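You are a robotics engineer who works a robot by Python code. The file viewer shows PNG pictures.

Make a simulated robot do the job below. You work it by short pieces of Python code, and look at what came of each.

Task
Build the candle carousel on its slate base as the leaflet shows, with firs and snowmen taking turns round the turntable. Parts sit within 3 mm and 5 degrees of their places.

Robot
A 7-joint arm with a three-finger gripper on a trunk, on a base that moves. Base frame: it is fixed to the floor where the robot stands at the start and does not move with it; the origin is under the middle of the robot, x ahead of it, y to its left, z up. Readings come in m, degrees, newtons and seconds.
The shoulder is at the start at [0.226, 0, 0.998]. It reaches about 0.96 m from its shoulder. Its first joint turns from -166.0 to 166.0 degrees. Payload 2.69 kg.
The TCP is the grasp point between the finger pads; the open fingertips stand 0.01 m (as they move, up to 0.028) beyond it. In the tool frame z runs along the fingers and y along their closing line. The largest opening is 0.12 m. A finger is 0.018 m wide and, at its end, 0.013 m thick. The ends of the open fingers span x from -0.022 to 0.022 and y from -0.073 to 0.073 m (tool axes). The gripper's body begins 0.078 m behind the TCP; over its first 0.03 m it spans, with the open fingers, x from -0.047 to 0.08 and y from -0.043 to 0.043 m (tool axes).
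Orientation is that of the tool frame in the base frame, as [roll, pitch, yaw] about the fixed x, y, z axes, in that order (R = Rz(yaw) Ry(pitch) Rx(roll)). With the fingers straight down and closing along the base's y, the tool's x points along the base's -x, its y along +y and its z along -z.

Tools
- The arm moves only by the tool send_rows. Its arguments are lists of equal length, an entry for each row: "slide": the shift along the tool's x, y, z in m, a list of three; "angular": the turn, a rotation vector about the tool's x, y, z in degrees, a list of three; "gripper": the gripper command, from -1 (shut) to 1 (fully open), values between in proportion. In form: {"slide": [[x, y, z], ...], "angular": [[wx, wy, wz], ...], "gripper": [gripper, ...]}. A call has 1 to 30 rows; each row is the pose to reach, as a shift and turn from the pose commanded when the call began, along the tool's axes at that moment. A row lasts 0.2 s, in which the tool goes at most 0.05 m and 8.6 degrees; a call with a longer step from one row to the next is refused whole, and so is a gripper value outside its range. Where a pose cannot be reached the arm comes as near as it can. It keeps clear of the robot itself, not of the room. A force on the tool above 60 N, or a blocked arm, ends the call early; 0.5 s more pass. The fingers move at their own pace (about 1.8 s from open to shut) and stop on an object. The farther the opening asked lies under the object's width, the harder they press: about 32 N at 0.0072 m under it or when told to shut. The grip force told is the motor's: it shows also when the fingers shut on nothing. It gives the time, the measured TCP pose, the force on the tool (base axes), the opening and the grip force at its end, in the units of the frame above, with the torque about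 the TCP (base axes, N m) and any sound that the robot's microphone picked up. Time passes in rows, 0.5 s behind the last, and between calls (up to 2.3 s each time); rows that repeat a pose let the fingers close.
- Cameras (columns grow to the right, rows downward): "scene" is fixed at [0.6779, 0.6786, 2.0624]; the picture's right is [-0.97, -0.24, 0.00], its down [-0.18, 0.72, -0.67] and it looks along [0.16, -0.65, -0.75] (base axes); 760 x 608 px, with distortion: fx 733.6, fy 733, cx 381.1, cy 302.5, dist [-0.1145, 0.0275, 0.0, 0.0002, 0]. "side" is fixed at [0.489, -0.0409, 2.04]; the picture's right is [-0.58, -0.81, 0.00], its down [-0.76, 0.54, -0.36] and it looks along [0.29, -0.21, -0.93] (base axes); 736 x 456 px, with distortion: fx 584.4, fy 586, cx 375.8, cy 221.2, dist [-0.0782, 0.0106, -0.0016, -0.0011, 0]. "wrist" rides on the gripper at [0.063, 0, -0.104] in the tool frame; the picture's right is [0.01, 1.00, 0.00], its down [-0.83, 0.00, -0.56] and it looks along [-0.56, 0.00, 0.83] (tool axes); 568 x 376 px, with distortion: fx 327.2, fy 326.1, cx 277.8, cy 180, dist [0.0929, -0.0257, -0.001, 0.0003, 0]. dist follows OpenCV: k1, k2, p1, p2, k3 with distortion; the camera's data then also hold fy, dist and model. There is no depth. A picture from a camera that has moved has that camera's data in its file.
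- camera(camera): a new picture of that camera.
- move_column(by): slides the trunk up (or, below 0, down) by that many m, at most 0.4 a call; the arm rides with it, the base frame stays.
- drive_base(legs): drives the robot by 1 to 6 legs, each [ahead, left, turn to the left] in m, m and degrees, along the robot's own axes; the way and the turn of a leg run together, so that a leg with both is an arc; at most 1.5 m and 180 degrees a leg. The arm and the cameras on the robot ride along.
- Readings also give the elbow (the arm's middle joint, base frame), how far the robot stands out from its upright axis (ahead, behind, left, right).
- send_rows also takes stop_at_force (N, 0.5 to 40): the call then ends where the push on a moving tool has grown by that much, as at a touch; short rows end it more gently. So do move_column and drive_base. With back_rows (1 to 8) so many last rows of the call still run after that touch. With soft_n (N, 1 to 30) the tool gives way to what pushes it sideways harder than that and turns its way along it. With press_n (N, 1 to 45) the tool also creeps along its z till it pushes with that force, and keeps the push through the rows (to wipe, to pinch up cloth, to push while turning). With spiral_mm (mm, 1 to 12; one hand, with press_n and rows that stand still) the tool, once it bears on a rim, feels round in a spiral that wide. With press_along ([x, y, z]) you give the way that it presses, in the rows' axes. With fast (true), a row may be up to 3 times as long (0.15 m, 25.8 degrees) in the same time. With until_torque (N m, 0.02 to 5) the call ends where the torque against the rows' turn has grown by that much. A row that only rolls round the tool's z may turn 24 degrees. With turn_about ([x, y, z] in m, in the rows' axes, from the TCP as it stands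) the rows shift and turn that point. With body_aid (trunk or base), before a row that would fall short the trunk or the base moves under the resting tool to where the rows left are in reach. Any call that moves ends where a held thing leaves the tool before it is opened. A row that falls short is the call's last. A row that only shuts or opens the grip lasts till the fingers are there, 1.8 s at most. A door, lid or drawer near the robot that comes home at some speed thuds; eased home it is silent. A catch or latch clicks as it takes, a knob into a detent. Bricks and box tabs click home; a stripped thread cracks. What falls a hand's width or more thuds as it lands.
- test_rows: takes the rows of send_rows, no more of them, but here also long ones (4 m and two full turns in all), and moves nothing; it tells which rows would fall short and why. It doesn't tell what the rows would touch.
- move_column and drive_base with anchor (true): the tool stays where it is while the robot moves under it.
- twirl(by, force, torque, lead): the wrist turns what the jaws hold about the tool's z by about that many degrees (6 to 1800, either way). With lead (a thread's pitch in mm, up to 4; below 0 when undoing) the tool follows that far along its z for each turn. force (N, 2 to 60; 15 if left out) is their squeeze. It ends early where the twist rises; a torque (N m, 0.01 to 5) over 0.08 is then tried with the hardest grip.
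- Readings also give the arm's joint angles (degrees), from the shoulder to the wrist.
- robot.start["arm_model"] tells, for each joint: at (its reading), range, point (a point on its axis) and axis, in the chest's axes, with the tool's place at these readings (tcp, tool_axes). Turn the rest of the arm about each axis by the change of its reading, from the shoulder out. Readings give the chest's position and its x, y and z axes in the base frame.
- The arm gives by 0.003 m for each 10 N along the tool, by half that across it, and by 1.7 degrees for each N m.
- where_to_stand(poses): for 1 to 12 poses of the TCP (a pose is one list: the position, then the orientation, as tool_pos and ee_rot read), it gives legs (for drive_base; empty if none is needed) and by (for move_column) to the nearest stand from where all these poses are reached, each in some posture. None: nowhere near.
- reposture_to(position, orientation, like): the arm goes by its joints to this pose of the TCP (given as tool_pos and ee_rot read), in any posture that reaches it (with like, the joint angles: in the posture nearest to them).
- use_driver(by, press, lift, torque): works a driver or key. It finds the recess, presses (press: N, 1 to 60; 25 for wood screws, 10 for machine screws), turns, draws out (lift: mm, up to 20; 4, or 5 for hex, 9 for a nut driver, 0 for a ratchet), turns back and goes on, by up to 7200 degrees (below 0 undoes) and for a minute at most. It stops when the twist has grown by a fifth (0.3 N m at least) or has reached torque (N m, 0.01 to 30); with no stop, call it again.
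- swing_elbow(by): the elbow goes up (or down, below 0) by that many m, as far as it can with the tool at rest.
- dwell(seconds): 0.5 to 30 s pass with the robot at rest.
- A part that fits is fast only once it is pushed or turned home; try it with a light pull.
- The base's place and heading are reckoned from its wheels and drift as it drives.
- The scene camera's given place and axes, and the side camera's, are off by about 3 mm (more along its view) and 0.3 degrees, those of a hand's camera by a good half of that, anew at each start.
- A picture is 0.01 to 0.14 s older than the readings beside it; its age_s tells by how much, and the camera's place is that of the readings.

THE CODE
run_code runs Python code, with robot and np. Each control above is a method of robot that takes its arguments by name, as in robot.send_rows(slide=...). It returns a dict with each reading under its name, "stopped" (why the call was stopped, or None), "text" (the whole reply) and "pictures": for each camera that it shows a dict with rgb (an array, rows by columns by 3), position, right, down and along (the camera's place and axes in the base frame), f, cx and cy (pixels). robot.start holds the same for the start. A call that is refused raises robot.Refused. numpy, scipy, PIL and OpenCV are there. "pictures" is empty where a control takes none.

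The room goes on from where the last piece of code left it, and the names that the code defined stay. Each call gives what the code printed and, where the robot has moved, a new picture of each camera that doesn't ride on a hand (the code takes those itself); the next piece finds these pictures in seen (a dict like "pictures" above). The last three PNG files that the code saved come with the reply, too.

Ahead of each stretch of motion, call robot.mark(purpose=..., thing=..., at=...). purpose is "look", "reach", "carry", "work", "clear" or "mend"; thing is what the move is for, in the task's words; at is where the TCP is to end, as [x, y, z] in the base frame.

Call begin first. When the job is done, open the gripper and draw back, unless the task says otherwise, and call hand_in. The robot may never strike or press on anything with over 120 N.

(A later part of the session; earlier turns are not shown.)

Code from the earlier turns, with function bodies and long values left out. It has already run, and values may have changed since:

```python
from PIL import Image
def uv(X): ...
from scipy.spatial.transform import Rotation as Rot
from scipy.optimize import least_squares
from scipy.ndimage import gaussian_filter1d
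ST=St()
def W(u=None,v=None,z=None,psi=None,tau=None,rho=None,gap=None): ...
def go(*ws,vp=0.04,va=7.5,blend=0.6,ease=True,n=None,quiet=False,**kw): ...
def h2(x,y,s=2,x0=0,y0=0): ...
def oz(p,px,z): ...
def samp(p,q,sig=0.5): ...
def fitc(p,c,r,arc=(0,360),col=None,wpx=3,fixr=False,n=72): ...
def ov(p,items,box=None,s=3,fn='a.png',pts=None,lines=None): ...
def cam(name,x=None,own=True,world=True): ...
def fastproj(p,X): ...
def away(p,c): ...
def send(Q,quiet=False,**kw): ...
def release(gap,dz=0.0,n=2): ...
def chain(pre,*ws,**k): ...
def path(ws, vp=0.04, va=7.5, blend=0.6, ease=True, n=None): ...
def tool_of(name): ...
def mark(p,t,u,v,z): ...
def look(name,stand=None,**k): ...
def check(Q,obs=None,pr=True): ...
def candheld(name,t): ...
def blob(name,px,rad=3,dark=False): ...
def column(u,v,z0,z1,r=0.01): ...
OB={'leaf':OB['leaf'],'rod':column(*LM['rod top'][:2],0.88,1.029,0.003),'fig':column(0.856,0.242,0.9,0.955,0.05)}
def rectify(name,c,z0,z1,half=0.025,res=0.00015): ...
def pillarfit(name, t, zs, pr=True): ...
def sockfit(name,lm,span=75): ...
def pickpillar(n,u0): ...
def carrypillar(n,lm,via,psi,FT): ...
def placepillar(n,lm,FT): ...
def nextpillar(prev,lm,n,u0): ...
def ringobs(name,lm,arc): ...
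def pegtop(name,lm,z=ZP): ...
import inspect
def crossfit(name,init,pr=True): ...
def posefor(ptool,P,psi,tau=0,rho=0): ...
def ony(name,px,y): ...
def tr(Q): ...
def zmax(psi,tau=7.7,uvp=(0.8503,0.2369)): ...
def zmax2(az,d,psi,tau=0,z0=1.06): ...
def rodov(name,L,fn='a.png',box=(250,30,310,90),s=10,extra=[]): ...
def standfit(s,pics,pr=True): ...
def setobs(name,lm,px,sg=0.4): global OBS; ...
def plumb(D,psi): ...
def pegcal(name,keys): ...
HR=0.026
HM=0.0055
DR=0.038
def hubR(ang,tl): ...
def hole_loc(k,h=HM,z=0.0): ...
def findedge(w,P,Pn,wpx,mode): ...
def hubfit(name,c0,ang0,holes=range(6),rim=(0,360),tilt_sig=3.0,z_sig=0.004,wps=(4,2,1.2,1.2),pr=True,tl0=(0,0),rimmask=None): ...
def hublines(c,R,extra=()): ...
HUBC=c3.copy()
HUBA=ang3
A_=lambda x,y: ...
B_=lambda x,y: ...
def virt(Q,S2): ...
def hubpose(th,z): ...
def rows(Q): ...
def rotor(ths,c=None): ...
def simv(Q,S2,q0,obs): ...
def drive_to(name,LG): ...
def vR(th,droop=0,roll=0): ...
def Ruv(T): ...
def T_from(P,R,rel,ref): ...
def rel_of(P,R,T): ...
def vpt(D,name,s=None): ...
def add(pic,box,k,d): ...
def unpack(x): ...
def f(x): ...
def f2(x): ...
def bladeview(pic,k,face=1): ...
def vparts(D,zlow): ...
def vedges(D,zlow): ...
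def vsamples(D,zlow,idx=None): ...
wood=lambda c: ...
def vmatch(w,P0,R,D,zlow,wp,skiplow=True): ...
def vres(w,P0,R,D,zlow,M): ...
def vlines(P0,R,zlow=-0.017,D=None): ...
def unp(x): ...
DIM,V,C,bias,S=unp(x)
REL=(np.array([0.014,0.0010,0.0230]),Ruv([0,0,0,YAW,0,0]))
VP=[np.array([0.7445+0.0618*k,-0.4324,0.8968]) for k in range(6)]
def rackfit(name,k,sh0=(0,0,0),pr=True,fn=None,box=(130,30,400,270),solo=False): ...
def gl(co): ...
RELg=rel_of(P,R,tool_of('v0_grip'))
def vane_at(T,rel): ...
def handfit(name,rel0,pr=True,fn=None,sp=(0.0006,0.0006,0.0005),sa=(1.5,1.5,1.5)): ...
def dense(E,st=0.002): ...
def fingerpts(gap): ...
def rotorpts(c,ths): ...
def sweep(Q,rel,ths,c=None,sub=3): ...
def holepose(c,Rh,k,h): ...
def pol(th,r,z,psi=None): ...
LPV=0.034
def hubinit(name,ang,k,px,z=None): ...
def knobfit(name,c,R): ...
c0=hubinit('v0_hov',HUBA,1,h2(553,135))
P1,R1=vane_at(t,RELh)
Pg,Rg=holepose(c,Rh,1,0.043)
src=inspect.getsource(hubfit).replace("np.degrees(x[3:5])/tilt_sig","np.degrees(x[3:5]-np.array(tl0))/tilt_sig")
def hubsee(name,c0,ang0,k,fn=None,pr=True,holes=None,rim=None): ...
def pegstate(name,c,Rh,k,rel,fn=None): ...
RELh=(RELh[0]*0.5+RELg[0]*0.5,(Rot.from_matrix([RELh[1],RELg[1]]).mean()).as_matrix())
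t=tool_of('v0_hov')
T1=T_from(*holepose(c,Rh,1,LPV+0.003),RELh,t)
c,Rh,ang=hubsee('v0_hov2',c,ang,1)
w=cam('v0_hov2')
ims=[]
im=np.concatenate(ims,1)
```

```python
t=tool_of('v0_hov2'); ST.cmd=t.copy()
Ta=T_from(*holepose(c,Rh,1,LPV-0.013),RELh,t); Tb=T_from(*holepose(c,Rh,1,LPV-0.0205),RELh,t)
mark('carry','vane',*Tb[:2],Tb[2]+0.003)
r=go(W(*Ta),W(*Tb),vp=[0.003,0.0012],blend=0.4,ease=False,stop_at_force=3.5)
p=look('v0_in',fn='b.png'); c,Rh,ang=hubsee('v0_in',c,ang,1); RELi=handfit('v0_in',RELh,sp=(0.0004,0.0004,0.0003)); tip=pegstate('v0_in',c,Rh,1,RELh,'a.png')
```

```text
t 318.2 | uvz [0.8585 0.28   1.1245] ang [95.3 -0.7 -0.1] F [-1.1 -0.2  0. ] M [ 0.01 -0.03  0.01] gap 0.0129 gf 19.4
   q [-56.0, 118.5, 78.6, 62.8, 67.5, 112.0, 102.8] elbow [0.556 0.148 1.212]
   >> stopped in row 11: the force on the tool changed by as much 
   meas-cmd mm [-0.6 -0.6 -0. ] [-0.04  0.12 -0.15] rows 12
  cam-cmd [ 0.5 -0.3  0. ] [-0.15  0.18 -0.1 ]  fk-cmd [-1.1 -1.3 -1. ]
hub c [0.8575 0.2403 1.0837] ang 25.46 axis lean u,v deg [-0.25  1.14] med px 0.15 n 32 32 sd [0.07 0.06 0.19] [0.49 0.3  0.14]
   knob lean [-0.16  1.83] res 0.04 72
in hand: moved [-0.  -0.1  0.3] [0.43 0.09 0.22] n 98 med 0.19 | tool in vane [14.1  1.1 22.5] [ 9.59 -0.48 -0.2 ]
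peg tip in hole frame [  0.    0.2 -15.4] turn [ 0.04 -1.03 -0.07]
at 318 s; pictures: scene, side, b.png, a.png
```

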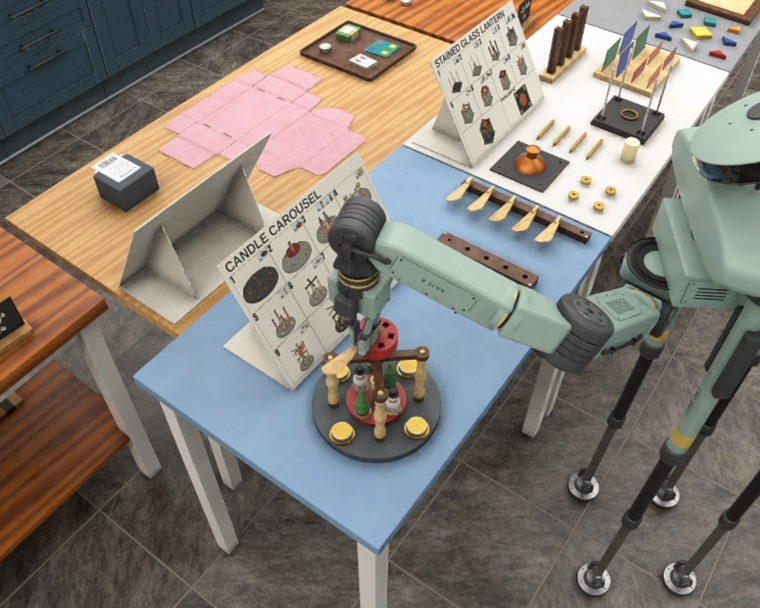

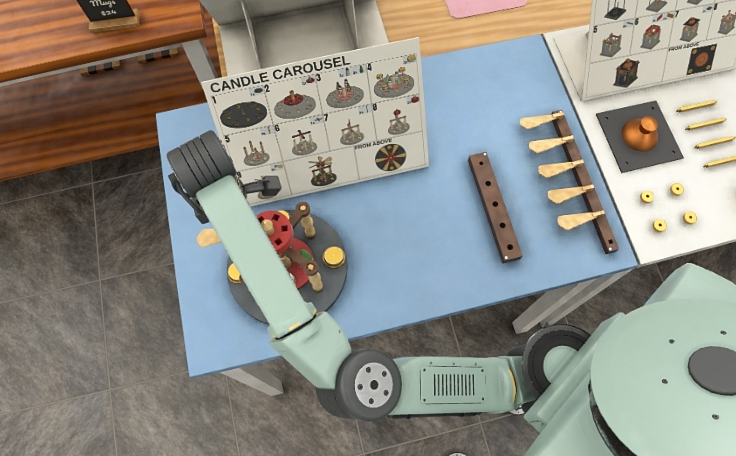

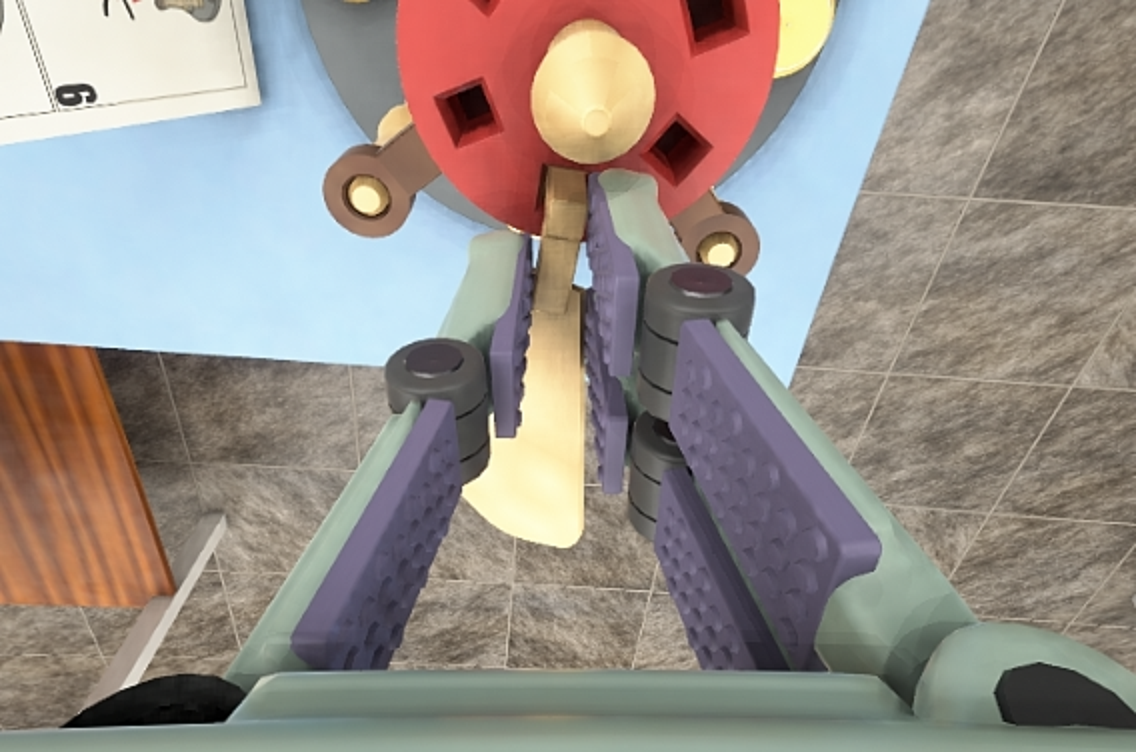

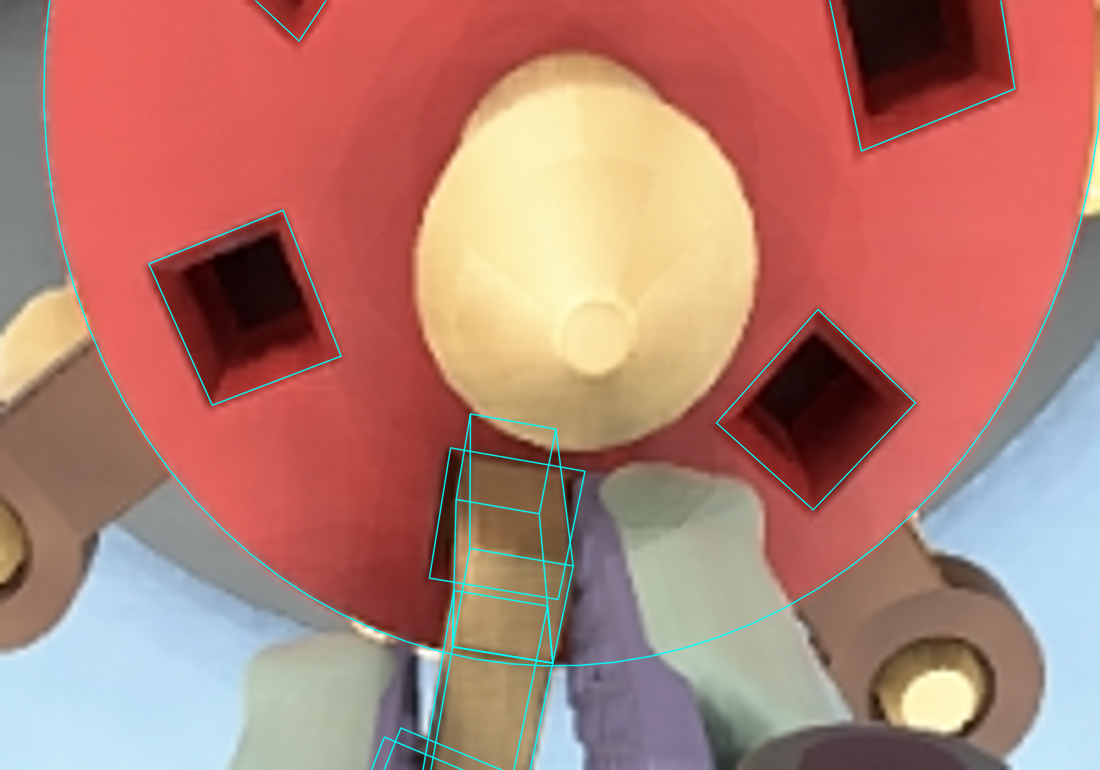

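```python
def seated(name,c,Rh,k,fn=None,pr=True,h0=0.018):
    """the pose of the vane in hole k, in the hole's frame"""
    w=cam(name); Pg,Rg=holepose(c,Rh,k,h0); x=np.r_[0,0,0,0,2.0,0]
    pose=lambda x:(Pg+Rg@(x[:3]+[0.012*np.radians(x[4]),-0.012*np.radians(x[3]),0]),Rg@Rot.from_rotvec(np.radians(x[3:])).as_matrix())
    for wp in (6,3,1.5,1.2):
        M=vmatch(w,*pose(x),DIM,-0.017,wp)
        s=least_squares(lambda x:np.r_[vres(w,*pose(x),DIM,-0.017,M)/0.3,(x-[0,0,0,0,2,0])/[0.0002,0.0002,0.003,1.5,1.5,3]],x,loss='cauchy',f_scale=1.5 if wp<5 else 4,x_scale='jac',max_nfev=15); x=s.x
    if pr: print('seated',k,'top over disc %.1f'%((h0+x[2])*1000),'shift',(x[:2]*1000).round(1),'roll,droop,yaw',x[3:].round(1),'n',len(M),'med %.2f'%(np.median(np.abs(s.fun[:-6]))*0.3))
    return pose(x)
def letgo(name,k,gap=0.021,z=1.165):
    t=tool_of(name); ST.cmd=t.copy()
    mark('clear','vane',t[0],t[1],z)
    Q=chain(release(gap,0.0,n=1),W(z=z),vp=0.013); s_=tr(Q); print(s_)
    if s_.startswith('every'): send(Q)
letgo('v0_in',1)
p=look('v0_after',fn='b.png'); c,Rh,ang=hubsee('v0_after',c,ang,1); Pv,Rv=seated('v0_after',c,Rh,1)
ov(cam('v0_after'),[],box=(180,0,390,260),s=4,fn='a.png',lines=hublines(c,Rh)+vlines(Pv,Rv))
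```

```text
every row is in reach
t 320.1 | uvz [0.8567 0.2801 1.1639] ang [95.7 -0.7  0. ] F [-0.   0.6  0.8] M [-0.01  0.01 -0.03] gap 0.0207 gf 0.0
   q [-52.7, 123.3, 81.6, 54.3, 64.9, 115.0, 106.6] elbow [0.574 0.128 1.236]
   meas-cmd mm [-2.9 -0.2 -1.1] [ 0.52 -0.06  0.05] rows 6
  cam-cmd [-1.2  0.8 -1.3] [ 0.49 -0.1  -0.03]  fk-cmd [-3.8  0.5 -1.7]
hub c [0.857  0.2425 1.0833] ang 25.51 axis lean u,v deg [0.02 1.81] med px 0.30 n 43 33 sd [0.07 0.09 0.27] [0.34 0.3  0.18]
   knob lean [0.04 1.92] res 0.05 72
seated 1 top over disc 20.4 shift [0.  0.1] roll,droop,yaw [-0.7  3.6  0.1] n 93 med 0.18
at 320 s; pictures: scene, side, b.png, a.png
```

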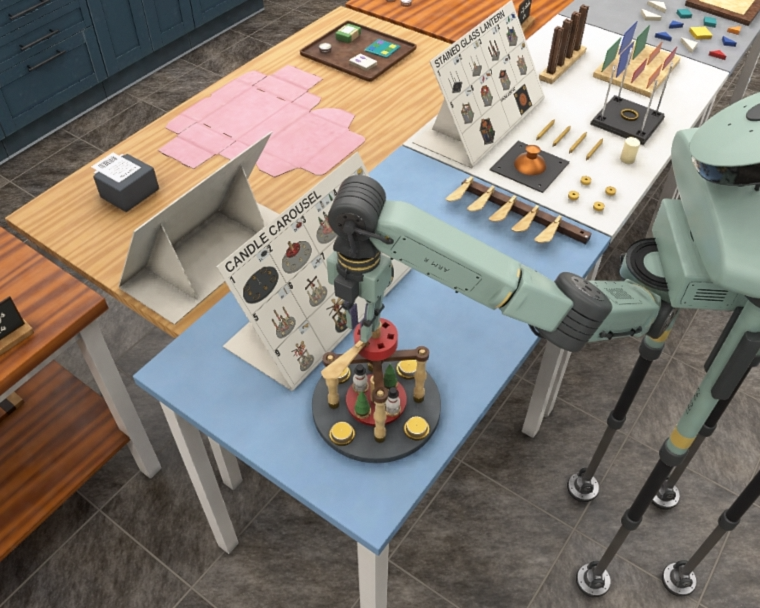

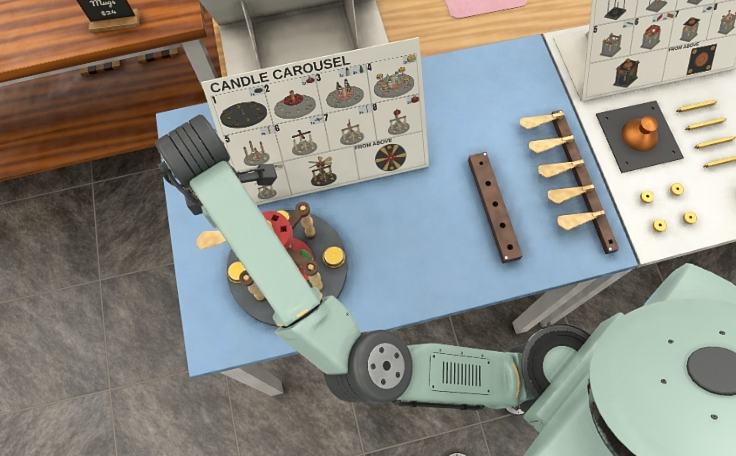

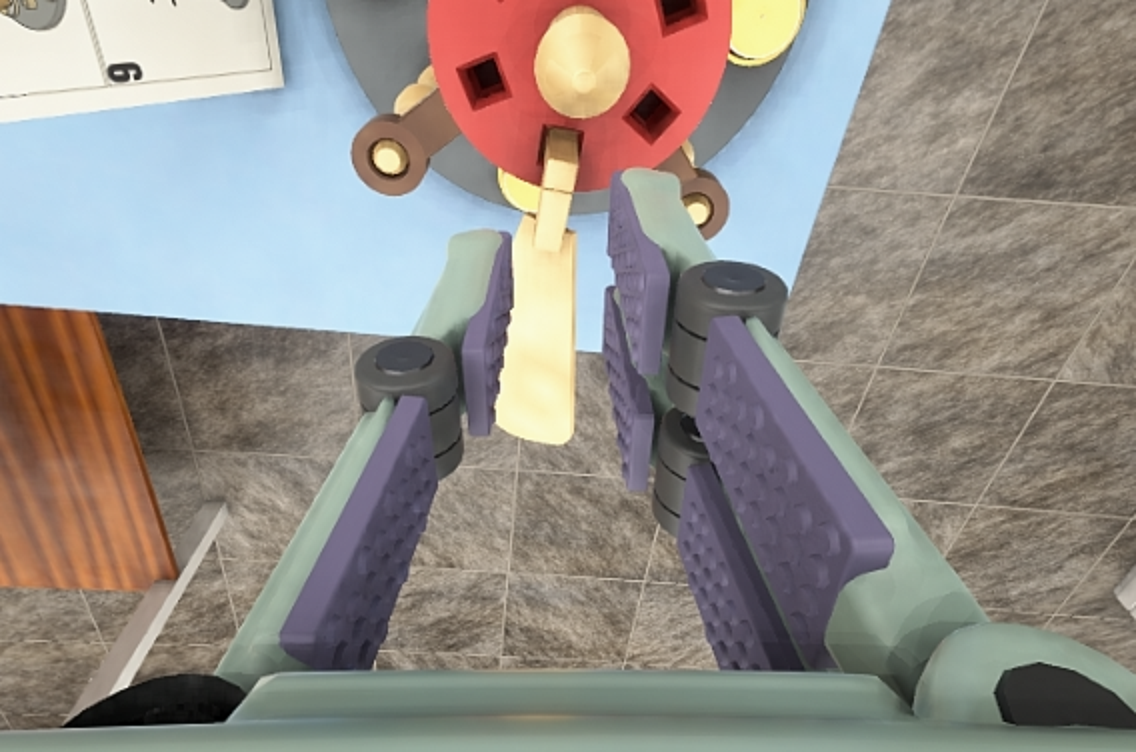

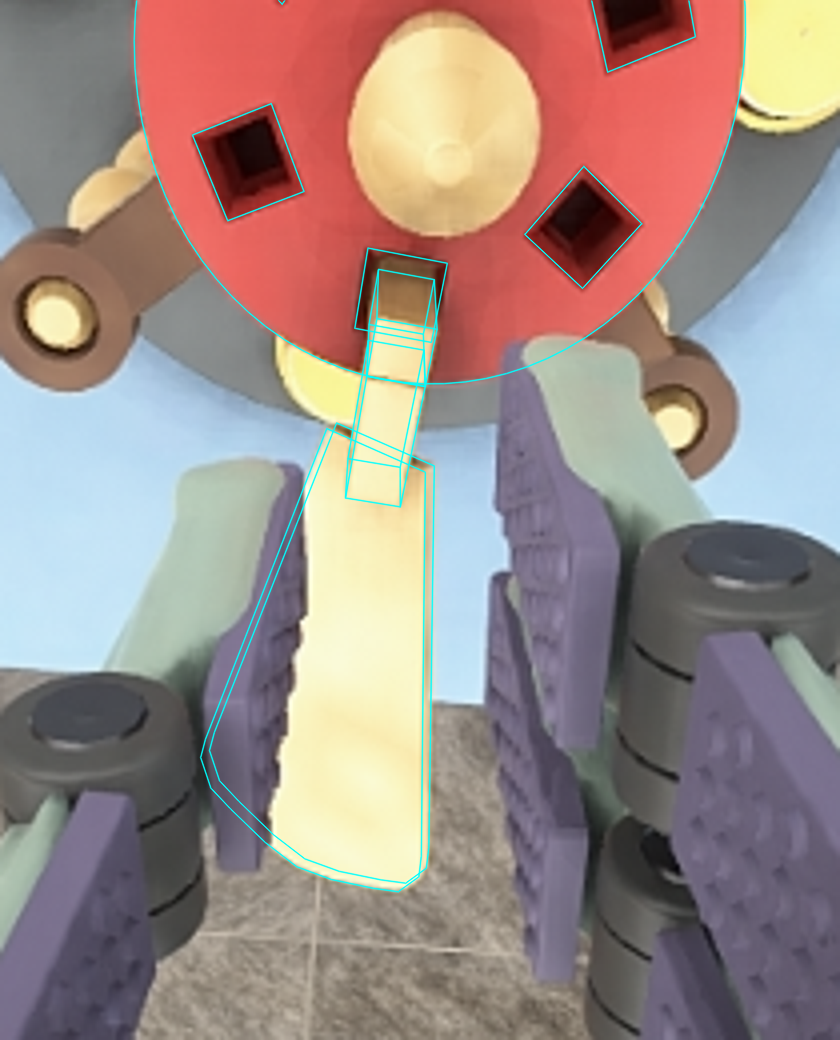

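```python
import matplotlib; matplotlib.use('Agg')
```

```text
Traceback (most recent call last):
  File "code145", line 1, in <module>
    import matplotlib; matplotlib.use('Agg')
    ^^^^^^^^^^^^^^^^^
ModuleNotFoundError: No module named 'matplotlib'
at 320 s; pictures: none, as the robot has not moved
```

```python
HUBS={}
for nme,c0_,a0 in(('hub_pre',[1.1326,0.4095,0.8841],52.2),('hub_at',[1.1318,0.4104,0.8824],52.5),('hub_after',[0.856,0.2432,1.0838],25.3)):
    HUBS[nme]=hubfit(nme,c0_,a0,tilt_sig=0.5,pr=False)[:2]
HUBS['v0_after']=(c,Rh)
c_,R_,a_=hubsee('v0_hov2',[0.8569,0.2402,1.0836],25.5,1,pr=False); HUBS['v0_hov2']=(c_,R_)
c_,R_,a_=hubsee('v0_in',[0.8575,0.2403,1.0837],25.5,1,pr=False); HUBS['v0_in']=(c_,R_)
rowsI=[]; est=[]
for nme,(c_,R_) in HUBS.items():
    w=cam(nme); o=R_.T@(uv(w['position'])-c_)
    for k in range(6):
        if nme.startswith('v0') and k not in(0,2): continue
        Rk=vR(60*k); ol=Rk.T@o-[HR,0,0]
        for ax_ in(0,1):
            sg=-np.sign(ol[ax_]); tn=(abs(ol[ax_])+0.004)/(ol[2]+0.017); other=ol[1-ax_]/(ol[2]+0.017)
            if not 0.14<tn<0.40 or abs(other)>0.28: continue
            ds=np.arange(0,0.024,0.0001); lat=-np.sign(other)*min(0.0025,abs(other)*0.017/2+0.0003)
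            prof_=[]
            for dl in(-0.0006,0,0.0006):
                L=np.zeros((len(ds),3)); L[:,ax_]=sg*0.004; L[:,1-ax_]=lat+dl; L[:,2]=-ds
                q=fastproj(w,c_+((L+[HR,0,0])@Rk.T)@R_.T); prof_.append(samp(w,q))
            pr_=np.mean(prof_,0); sat=pr_[:,0]-(pr_[:,1]+pr_[:,2])/2; g=-np.gradient(gaussian_filter1d(sat,4)); m=(ds>0.011)&(ds<0.0225)
            d_=ds[m][g[m].argmax()]; est.append((tn,d_,g[m].max()))
            print(nme,k,ax_,'tan %.2f depth %.1f strength %.2f'%(tn,d_*1000,g[m].max()))
            rowsI.append(np.repeat(np.repeat((255*(np.clip(pr_,0,255)[None]/255)**0.5).astype(np.uint8),18,0),4,1))
im=np.concatenate(rowsI,0); im[:,::80]=255; Image.fromarray(im).save('a.png')
```

```text
hub_pre 0 0 tan 0.36 depth 16.1 strength 0.36
hub_pre 1 1 tan 0.33 depth 15.8 strength 0.38
hub_pre 2 0 tan 0.22 depth 14.6 strength 0.38
hub_pre 3 1 tan 0.28 depth 15.5 strength 0.31
hub_pre 4 1 tan 0.33 depth 16.1 strength 0.40
hub_at 2 0 tan 0.34 depth 15.8 strength 0.44
hub_after 0 0 tan 0.39 depth 15.2 strength 0.33
hub_after 1 1 tan 0.35 depth 15.8 strength 0.38
hub_after 2 0 tan 0.22 depth 15.8 strength 0.28
hub_after 3 1 tan 0.29 depth 15.8 strength 0.44
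hub_after 4 1 tan 0.35 depth 15.6 strength 0.38
v0_after 0 0 tan 0.18 depth 14.1 strength 0.34
v0_after 0 1 tan 0.17 depth 13.9 strength 0.38
v0_after 2 0 tan 0.27 depth 14.5 strength 0.32
v0_hov2 0 0 tan 0.17 depth 13.3 strength 0.30
v0_hov2 0 1 tan 0.16 depth 13.2 strength 0.46
v0_hov2 2 0 tan 0.28 depth 14.4 strength 0.37
v0_in 0 0 tan 0.20 depth 15.0 strength 0.40
v0_in 0 1 tan 0.19 depth 13.6 strength 0.44
v0_in 2 0 tan 0.32 depth 14.8 strength 0.46
at 320 s; pictures: a.png
```

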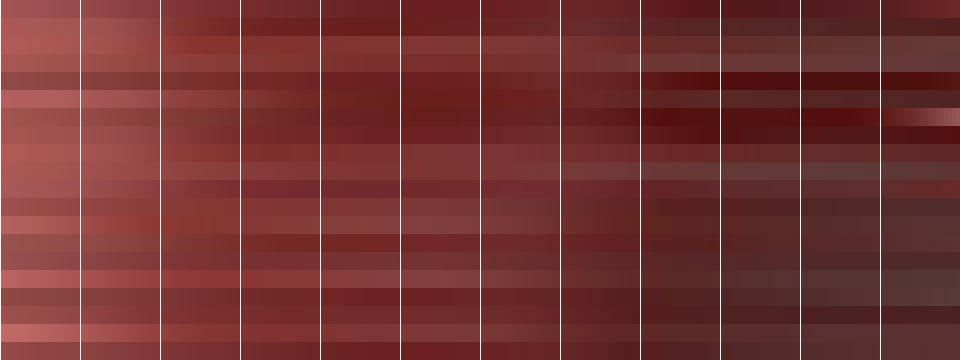

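```python
HUBC=c.copy(); HUBR=Rh.copy(); HUBA=ang; INST=[ang+60]
SH=np.array([0.0015,-0.0028,-0.0004])
def reach_vane(k,name_from,via,rel=None):
    rel=rel or REL
    ST.cmd=tool_of(name_from)
    Tg=T_from(VP[k]+SH,vR(90.4,2.4,-0.3),rel,[0,0,0,100,0,0])
    ws=via+[W(Tg[0]*0.7+0.84*0.3,-0.25,1.135,None,0,0,0.023),W(*Tg[:2]+[0,0.02],1.0,*Tg[3:]),W(*Tg[:2],0.966),W(*Tg[:2],0.946)]
    ws[len(via)][3]=100+(ST.cmd[3]-100)*0.15
    Q=path(ws,vp=[0.03]+[0.045]*(len(via))+[0.042,0.026,0.013],va=8,blend=0.7); s_=tr(Q)
    OB['rotor']=rotor(INST); cl,er=check(Q,{k_:OB[k_] for k_ in('leaf','cross','rotor')}); sw=sweep(Q,None,INST); m=min(v[0] for v in sw.values()); print(len(Q),s_,'finger clearance',m)
    if cl>0.04 and s_.startswith('every') and m>=7 and len(Q)<=30:
        mark('reach','vane',*Tg[:3]); send(Q); look('v%d_pre'%k,fn='b.png'); return True
def descend_vane(k,rel=None):
    rel=rel or REL
    P,R,sh=rackfit('v%d_pre'%k,k,SH); t=tool_of('v%d_pre'%k); Tg=T_from(P,R,rel,t); print(((Tg-t)[:3]*1000).round(1),(Tg-t)[3:].round(2))
    assert np.abs(Tg-t)[:2].max()<0.007 and 0.02<t[2]-Tg[2]<0.035
    ST.cmd=t.copy(); mark('reach','vane',*Tg[:3])
    go(W(*Tg[:2],Tg[2]+0.012,*Tg[3:]),W(*Tg[:2],Tg[2]+0.0002),vp=[0.010,0.006])
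    look('v%d_at'%k,fn='b.png'); return rackfit('v%d_at'%k,k,sh,fn='a.png')
if reach_vane(1,'v0_after',[W(0.845,0.20,1.166)]):
    P,R,sh=descend_vane(1)
```

```text
check: rows 23 clear (np.float64(0.101), 'hand', 'rotor') at [ 0.852  0.24   1.165 95.687] err 0.0000 q end [  4. 122.  82. 122.  59.  77. -13.] margin [100.   0.  65.  25. 101.   1.  68.] elbow end [ 0.791 -0.052  1.229] zmin 1.229
23 every row is in reach finger clearance 13
t 324.9 | uvz [ 0.8036 -0.422   0.9497] ang [100.7  -2.3   0.4] F [-0.1 -0.8 -0.2] M [ 0.02  0.03 -0.02] gap 0.0227 gf 0.2
   q [7.8, 107.6, 75.1, 121.7, 67.7, 90.7, -20.9] elbow [ 0.836 -0.054  1.153]
   meas-cmd mm [-3.  -1.7  3.7] [-0.1   0.11  0.26] rows 23
  cam-cmd [-1.7 -1.3  2.2] [-0.07  0.3   0.18]  fk-cmd [-2.4 -1.9  3.5]
vane 1 [ 0.8075 -0.4348  0.8958] th,droop,roll [90.48  2.5  -0.52] shift [ 1.1 -1.8 -1. ] sd z 0.25 n [116, 110, 92] med 0.11 | tool in vane [11.  2. 53.] [10.25  0.44  0.38]
[  1.3   1.7 -30.1] [ 0.15 -0.44 -0.37]
t 326.4 | uvz [ 0.8051 -0.4198  0.9194] ang [100.6  -2.8   0.1] F [-0.9 -0.5 -0.1] M [ 0.   -0.01  0.01] gap 0.0227 gf 0.1
   q [7.1, 105.8, 78.3, 124.3, 71.3, 87.9, -21.5] elbow [ 0.841 -0.049  1.14 ]
   meas-cmd mm [-1.  -0.1  1. ] [-0.28 -0.24  0.16] rows 6
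  cam-cmd [-0.8  1.   2.1] [-0.33 -0.19  0.24]  fk-cmd [-2.3  0.3  1.8]
vane 1 [ 0.8072 -0.4347  0.898 ] th,droop,roll [90.3   2.59 -0.16] shift [ 0.7 -2.1  1.2] sd z 0.27 n [95, 115, 38] med 0.13 | tool in vane [14.9  1.8 23.2] [10.25 -0.17 -0.12]
at 326 s; pictures: scene, side, b.png, a.png
```

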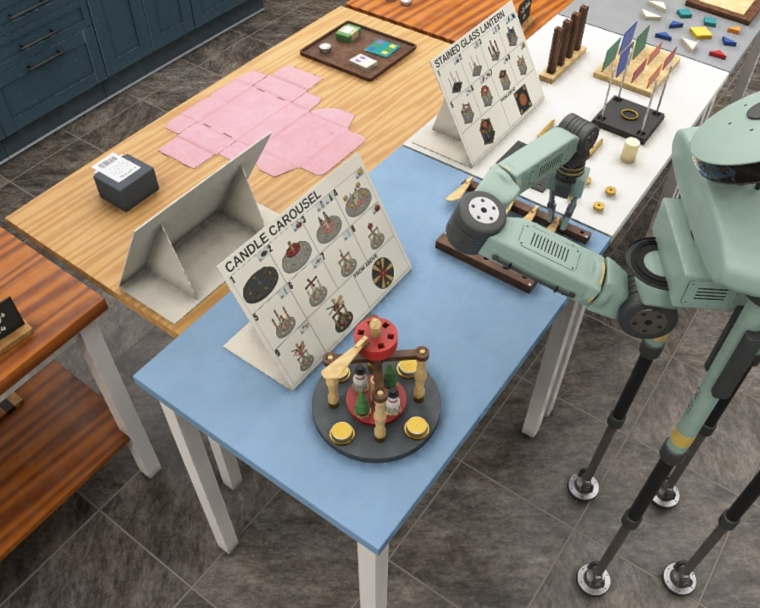

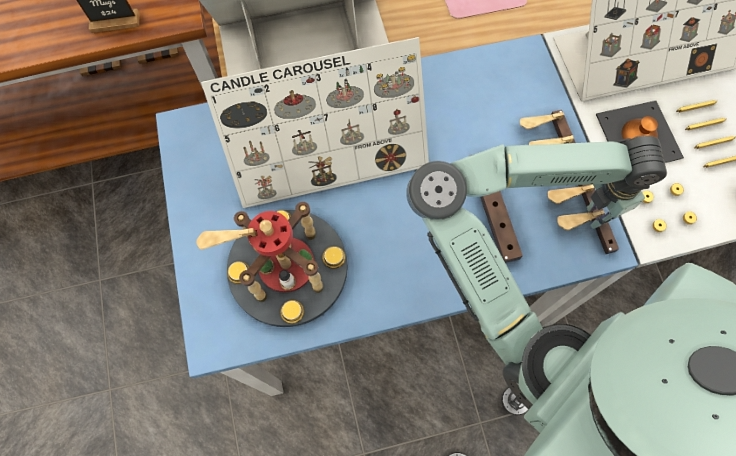

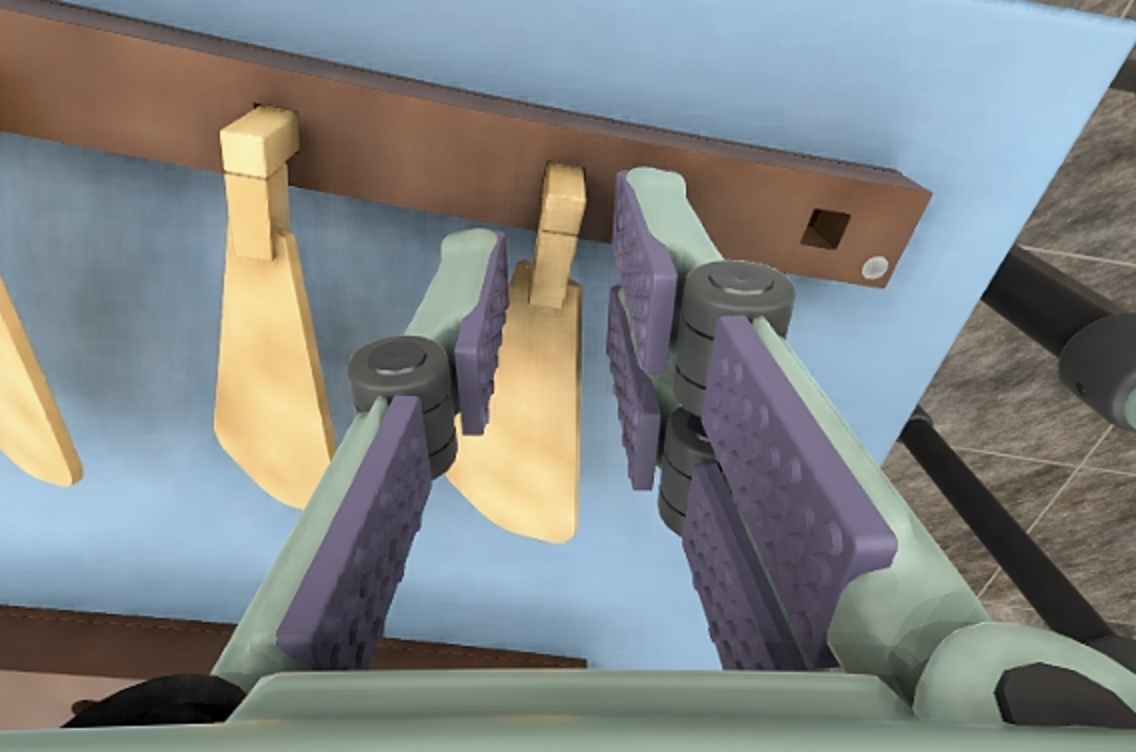

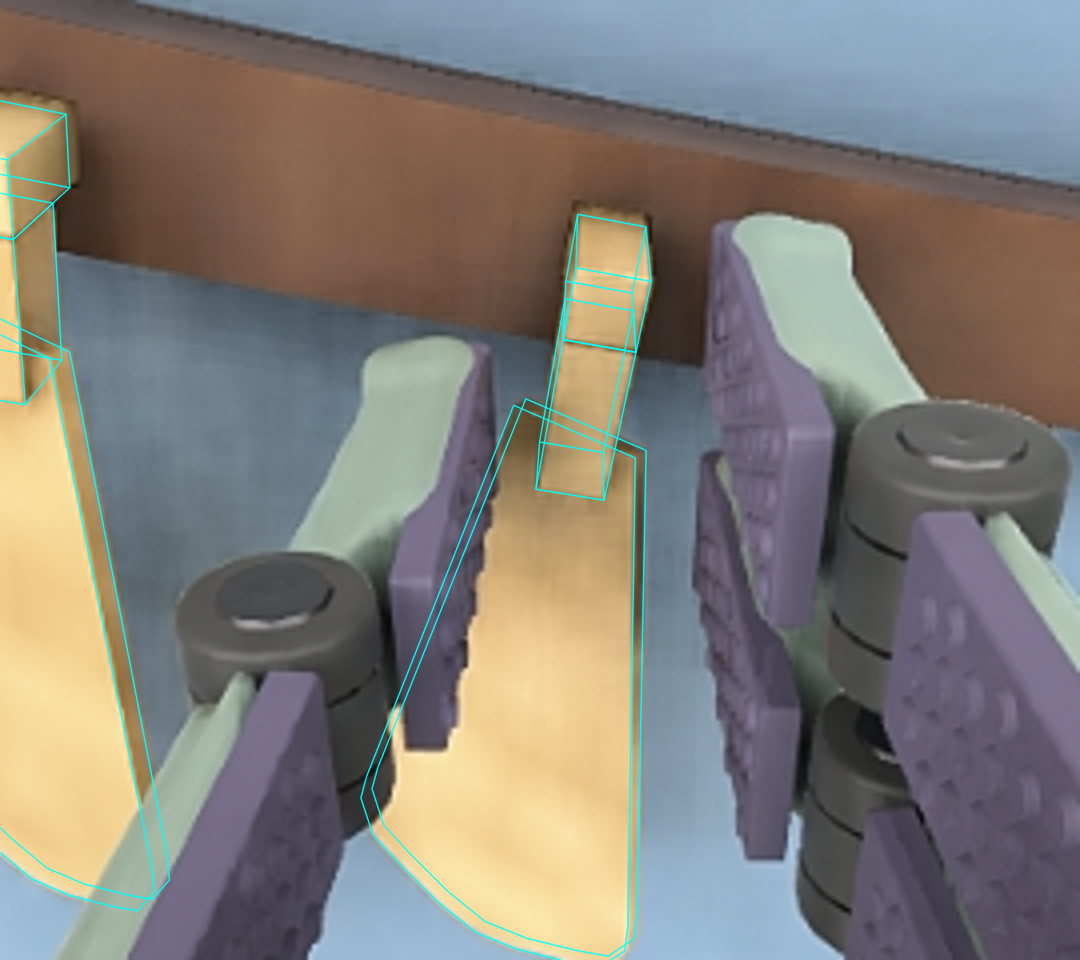

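```python
def grip_vane(k,sh):
    ST.cmd=tool_of('v%d_at'%k); go(W(gap=0.007),n=1)
    look('v%d_grip'%k,fn='b.png'); P,R,sh=rackfit('v%d_grip'%k,k,sh,fn='c.png',box=(200,60,370,290))
    rel=rel_of(P,R,tool_of('v%d_grip'%k)); assert 0.0115<ST.r['finger_gap']<0.0145, 'gap'
    return P,R,rel
def carry_plan(k,kh,R,rel,via,vvia,h=0.042,lag=(0,0,0)):
    ST.cmd=tool_of('v%d_grip'%k); th=HUBA+60*kh
    Th=T_from(*holepose(HUBC,HUBR,kh,h),rel,[0,0,0,th+10,0,0]); Th[:3]+=lag
    up=ST.cmd[:3]+R[:,2]*0.026; f_=lambda a:ST.cmd[3]+(Th[3]-ST.cmd[3])*a
    ws=[W(*up),W(up[0]*0.85+0.84*0.15,-0.385,1.04,f_(0.12)),W(up[0]*0.45+0.84*0.55,-0.23,1.145,f_(0.48),0,0)]+via(Th,f_)+[W(*Th[:2],Th[2]+0.007,*Th[3:]),W(*Th[:3])]
    Q=path(ws,vp=[0.010,0.036,0.044]+vvia+[0.012,0.007],va=8,blend=0.55)
    s_=tr(Q); OB['rotor']=rotor(INST); cl,er=check(Q,{k_:OB[k_] for k_ in('leaf','cross','rotor')}); sw=sweep(Q,rel,INST); print(len(Q),s_,sw); print(Th.round(4))
    return Q,Th,(cl>0.04 and s_.startswith('every') and min(min(v) for v in sw.values())>=5)
def hover_fit(name,kh,rel0,fn='a.png'):
    t=tool_of(name); P1,R1=vane_at(t,rel0)
    c,Rh,ang=hubsee(name,HUBC,HUBA,kh); rel=handfit(name,rel0,sp=(0.0004,0.0004,0.0002))
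    rel=((rel[0]+rel0[0])/2,Rot.from_matrix([rel[1],rel0[1]]).mean().as_matrix())
    tip=pegstate(name,c,Rh,kh,rel,fn); return c,Rh,ang,rel,tip
P,R,RELg=grip_vane(1,sh)
Q,Th,ok=carry_plan(1,2,R,RELg,lambda Th,f_:[W(0.795,0.10,1.158,Th[3]),pol(180,0.062,1.158)],[0.045,0.028])
if ok and len(Q)<=30:
    mark('carry','vane',*Th[:2],1.124); send(Q); p=look('v1_hov',fn='b.png'); c,Rh,ang,RELh,tip=hover_fit('v1_hov',2,RELg)
```

```text
t 327.5 | uvz [ 0.8052 -0.4195  0.9193] ang [100.8  -3.2  -0.1] F [-0.2 -0.3 -0.5] M [ 0.01 -0.02 -0.02] gap 0.0128 gf 18.5
   q [6.8, 105.7, 78.2, 124.7, 71.7, 87.6, -21.6] elbow [ 0.835 -0.049  1.14 ]
   >> mean force: [0.12, 0.2, 0.02]
   meas-cmd mm [-0.1 -0.7 -1.2] [ 0.24 -0.46 -0.28] rows 1
  cam-cmd [-0.8 -0.6 -0.8] [ 0.11 -0.46 -0.25]  fk-cmd [-1.3 -0.3 -0.8]
vane 1 [ 0.806  -0.4359  0.8975] th,droop,roll [90.69  2.37 -1.52] shift [-0.2 -3.1  0.7] sd z 0.25 n [87, 126, 39] med 0.11 | tool in vane [15.6  0.7 22.9] [ 9.99 -0.6   1.01]
check: rows 28 clear (np.float64(0.091), 'hand', 'rotor') at [  0.822   0.267   1.147 155.526] err 0.0000 q end [-61. 120.  76.  65.  63. 115.  42.] margin [ 94.   3.  69.  23.  93.   0. 130.] elbow end [0.526 0.144 1.224] zmin 1.142
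28 every row is in reach {14: (217, 184), 15: (178, 152), 16: (140, 124), 17: (108, 103), 18: (85, 85), 19: (66, 62), 20: (53, 40), 21: (43, 23), 22: (38, 16), 23: (29, 15), 24: (21, 14), 25: (15, 12), 26: (12, 8), 27: (11, 6)}
[  0.8223   0.2675   1.1474 155.5257  -1.3411   2.6673]
t 333.5 | uvz [0.8227 0.2655 1.1494] ang [155.8  -1.3   2.4] F [-0.4 -0.8  0.2] M [0.02 0.01 0.01] gap 0.0128 gf 18.6
   q [-61.4, 120.4, 75.2, 65.9, 63.2, 114.8, 41.7] elbow [0.524 0.142 1.226]
   meas-cmd mm [ 0.3 -1.9  2. ] [ 0.28  0.04 -0.27] rows 28
  cam-cmd [ 0.3 -0.4  3.5] [ 0.16  0.14 -0.36]  fk-cmd [-0.4 -1.7  2.9]
hub c [0.8566 0.242  1.0845] ang 24.87 axis lean u,v deg [-0.12  0.27] med px 0.17 n 36 30 sd [0.09 0.08 0.24] [0.55 0.29 0.19]
   knob lean [-0.17  2.49] res 0.05 72
in hand: moved [-0.2 -0.   0.4] [0.09 0.11 0.11] n 103 med 0.16 | tool in vane [15.7  0.8 22.6] [ 9.88 -0.51  0.9 ]
peg tip in hole frame [-0.3 -0.7 10. ] turn [1.06 0.63 0.86]
at 334 s; pictures: scene, side, c.png, b.png, a.png
```

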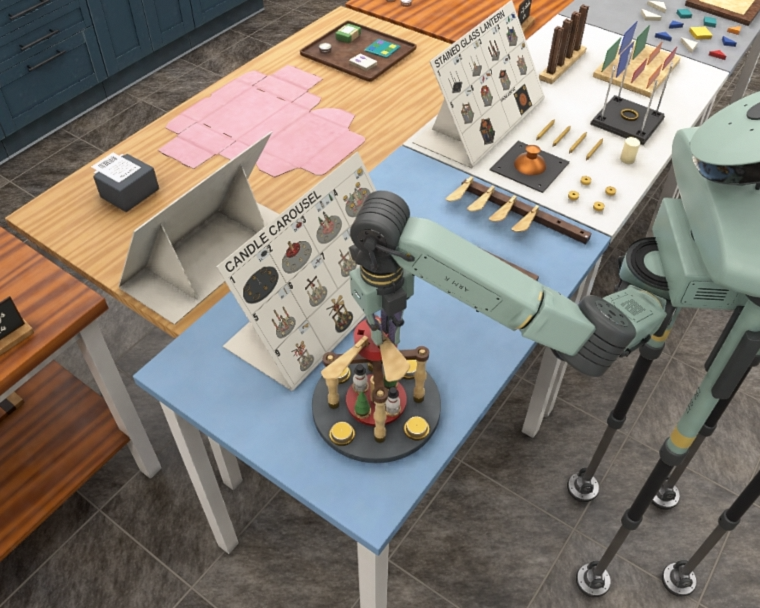

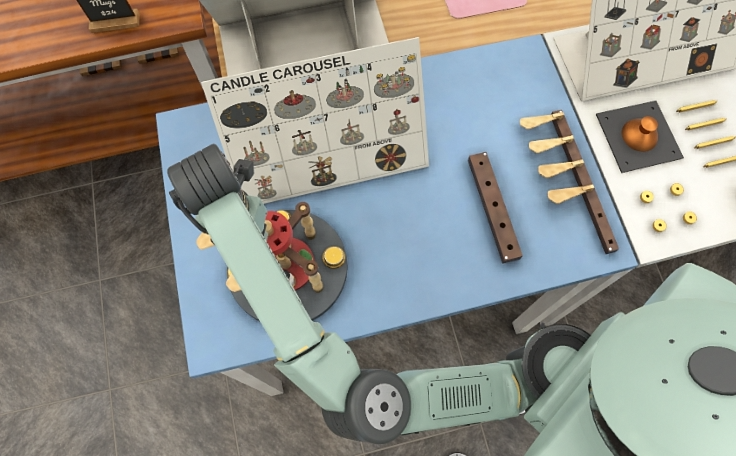

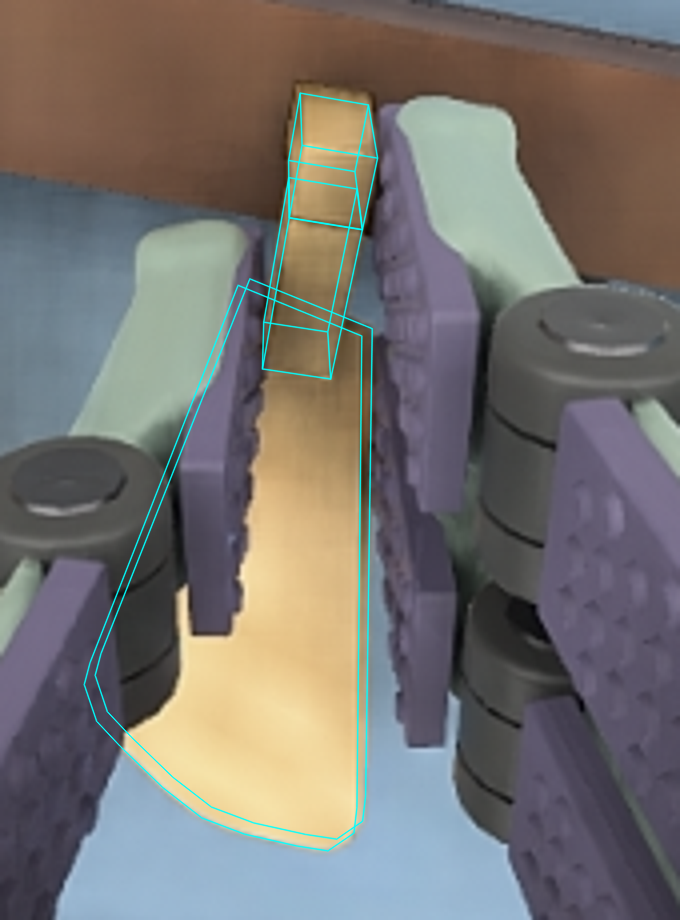

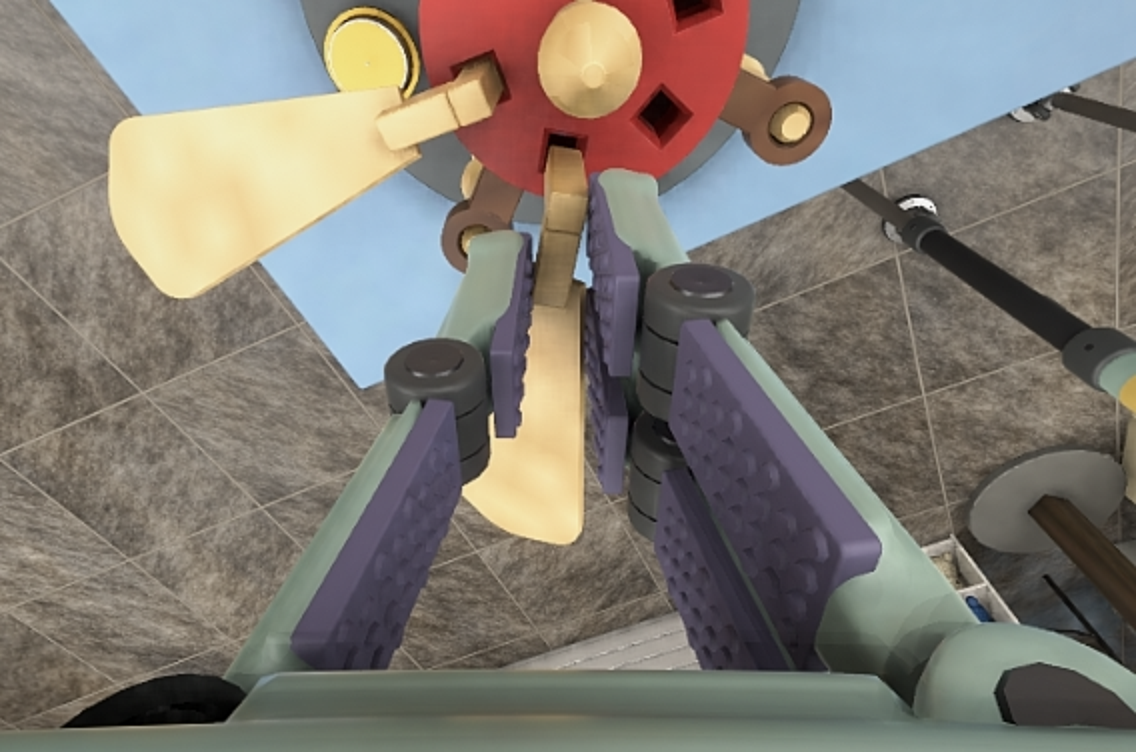

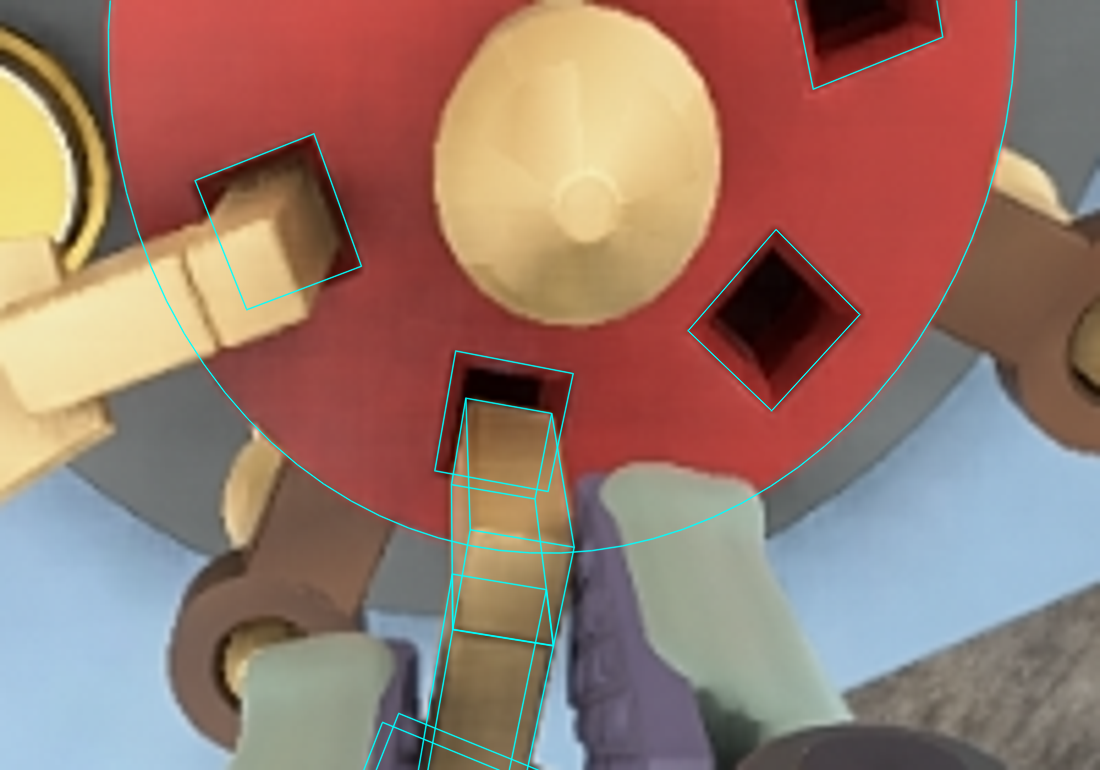

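```python
def hubsee(name,c0,ang0,k,pr=True,holes=None,rim=None,tl0=None):
    th=ang0+60*k; holes=holes if holes is not None else range(6); rim=rim or (th-130,th+130); w=cam(name); c0=np.array(c0,float)
    L=[];T=[];N=[];kind=[]
    for j in holes:
        C_=hole_loc(j); m=C_.mean(0)
        for i in range(4):
            a,b=C_[i],C_[(i+1)%4]
            for s in np.linspace(0.2,0.8,5): L.append(a+(b-a)*s); T.append((b-a)/np.linalg.norm(b-a)); N.append(((a+b)/2-m)/HM); kind.append(0)
    for a in np.radians(np.arange(rim[0],rim[1],4)-ang0):
        e=np.array([np.cos(a),np.sin(a),0]); L.append(e*DR); T.append([-e[1],e[0],0]); N.append(-e); kind.append(1)
    aw=away(w,c0)
    for a in np.radians(np.arange(aw-110,aw+110,6)-ang0):
        e=np.array([np.cos(a),np.sin(a),0]); L.append(e*0.0105+[0,0,0.027]); T.append([-e[1],e[0],0]); N.append(e); kind.append(2)
    L,T,N,kind=map(np.array,(L,T,N,kind)); H,Wd=w['rgb'].shape[:2]
    ax=HUBR[:,2]; x=np.r_[0,0,0,(-ax[1],ax[0]) if tl0 is None else tl0,0.]
    pose=lambda x:(c0+x[:3],hubR(ang0+np.degrees(x[5]),x[3:5]))
    for wp in (8,4,2,1.2,1.2):
        c,R=pose(x); P=c+L@R.T; q0=fastproj(w,P); tt=fastproj(w,P+T@R.T*1e-4)-q0; n=np.c_[tt[:,1],-tt[:,0]]; n/=np.linalg.norm(n,axis=1)[:,None]
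        n*=np.sign(((fastproj(w,P+N@R.T*1e-4)-q0)*n).sum(1))[:,None]
        s=np.arange(-wp,wp+.01,0.125); q=q0[:,None]+n[:,None]*s[None,:,None]
        A=samp(w,q+n[:,None]*0.5); B=samp(w,q-n[:,None]*0.5); d=A-B
        g=np.where((kind==0)[:,None],d[...,0]-0.5*d[...,2],np.where((kind==1)[:,None],d[...,0]*0.5-d[...,1]*0.7-d[...,2]*0.3,-d[...,1]))
        g=gaussian_filter1d(g,2,axis=1)
        pk=(g[:,1:-1]>=g[:,:-2])&(g[:,1:-1]>=g[:,2:])&(g[:,1:-1]>np.maximum(6,np.where(kind==0,0.3,0.99)*g.max(1))[:,None])
        ok=pk.any(1); i=len(s)-2-np.argmax(pk[:,::-1],1); e=q[np.arange(len(L)),i]
        f_=samp(w,e+n*1.8); ok&=(f_[:,0]>1.6*f_[:,1])&(f_[:,0]>1.4*f_[:,2])&(e[:,0]>2)&(e[:,0]<Wd-3)&(e[:,1]>2)&(e[:,1]<H-3)
        b_=samp(w,e-n*1.5); ok&=(kind!=0)|(b_[:,1]<f_[:,1])
        def f(x):
            c,R=pose(x); return np.r_[((fastproj(w,c+L[ok]@R.T)-e[ok])*n[ok]).sum(1)/0.3,np.degrees(x[3:5])/3,x[2]/0.002]
        r=least_squares(f,x,loss='cauchy',f_scale=1.0 if wp<3 else 3,x_scale=[.001]*3+[.02]*3); x=r.x
    c,R=pose(x); ang=ang0+np.degrees(x[5]); sd=np.sqrt(np.diag(np.linalg.pinv(r.jac.T@r.jac)))
    if pr: print('hub c',c.round(4),'ang %.2f'%ang,'lean u,v',np.degrees(R[:2,2]).round(2),'med px %.2f'%(np.median(np.abs(r.fun[:-3]))*0.3),'n',[int(ok[kind==j].sum()) for j in range(3)],'sd',(sd[:3]*1000).round(2),np.degrees(sd[3:]).round(2))
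    return c,R,ang
c,Rh,ang,RELh,tip=hover_fit('v1_hov',2,RELg)
Pv,Rv=seated('v1_hov',c,Rh,1)
P1,R1=vane_at(tool_of('v1_hov'),RELh)
ov(cam('v1_hov'),[],box=(45,0,385,160),s=4,fn='a.png',lines=hublines(c,Rh)+vlines(Pv,Rv,-0.018)+vlines(P1,R1,-LPV))
for n_,k_ in(('v0_hov2',1),('v0_in',1),('v0_after',1)):
    c_,R_,a_=hubsee(n_,HUBC,HUBA,k_); seated(n_,c_,R_,1) if n_!='v0_hov2' else None
```

```text
hub c [0.8566 0.2422 1.0845] ang 25.17 lean u,v [-0.18  1.93] med px 0.15 n [41, 30, 37] sd [0.07 0.04 0.21] [0.1  0.1  0.09]
in hand: moved [-0.2 -0.   0.4] [0.09 0.11 0.11] n 103 med 0.16 | tool in vane [15.7  0.8 22.6] [ 9.88 -0.51  0.9 ]
peg tip in hole frame [-0.7 -0.4 10.5] turn [-0.27 -0.37  0.56]
seated 1 top over disc 19.6 shift [0.6 0.2] roll,droop,yaw [-0.2  3.3  0.5] n 105 med 0.17
hub c [0.8569 0.2405 1.0831] ang 25.05 lean u,v [0.03 0.12] med px 0.17 n [44, 37, 37] sd [0.03 0.05 0.16] [0.11 0.08 0.08]
hub c [0.8575 0.2407 1.0832] ang 24.93 lean u,v [-0.14  1.5 ] med px 0.16 n [40, 39, 37] sd [0.02 0.05 0.12] [0.1  0.07 0.09]
seated 1 top over disc 20.1 shift [-1.1  0.1] roll,droop,yaw [-0.  -1.1  0.6] n 80 med 0.19
hub c [0.857  0.2426 1.0831] ang 25.15 lean u,v [-0.03  1.94] med px 0.18 n [50, 37, 37] sd [0.04 0.07 0.23] [0.11 0.11 0.1 ]
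seated 1 top over disc 20.3 shift [-0.   0.3] roll,droop,yaw [-0.6  3.3  0.5] n 93 med 0.18
at 334 s; pictures: a.png
```

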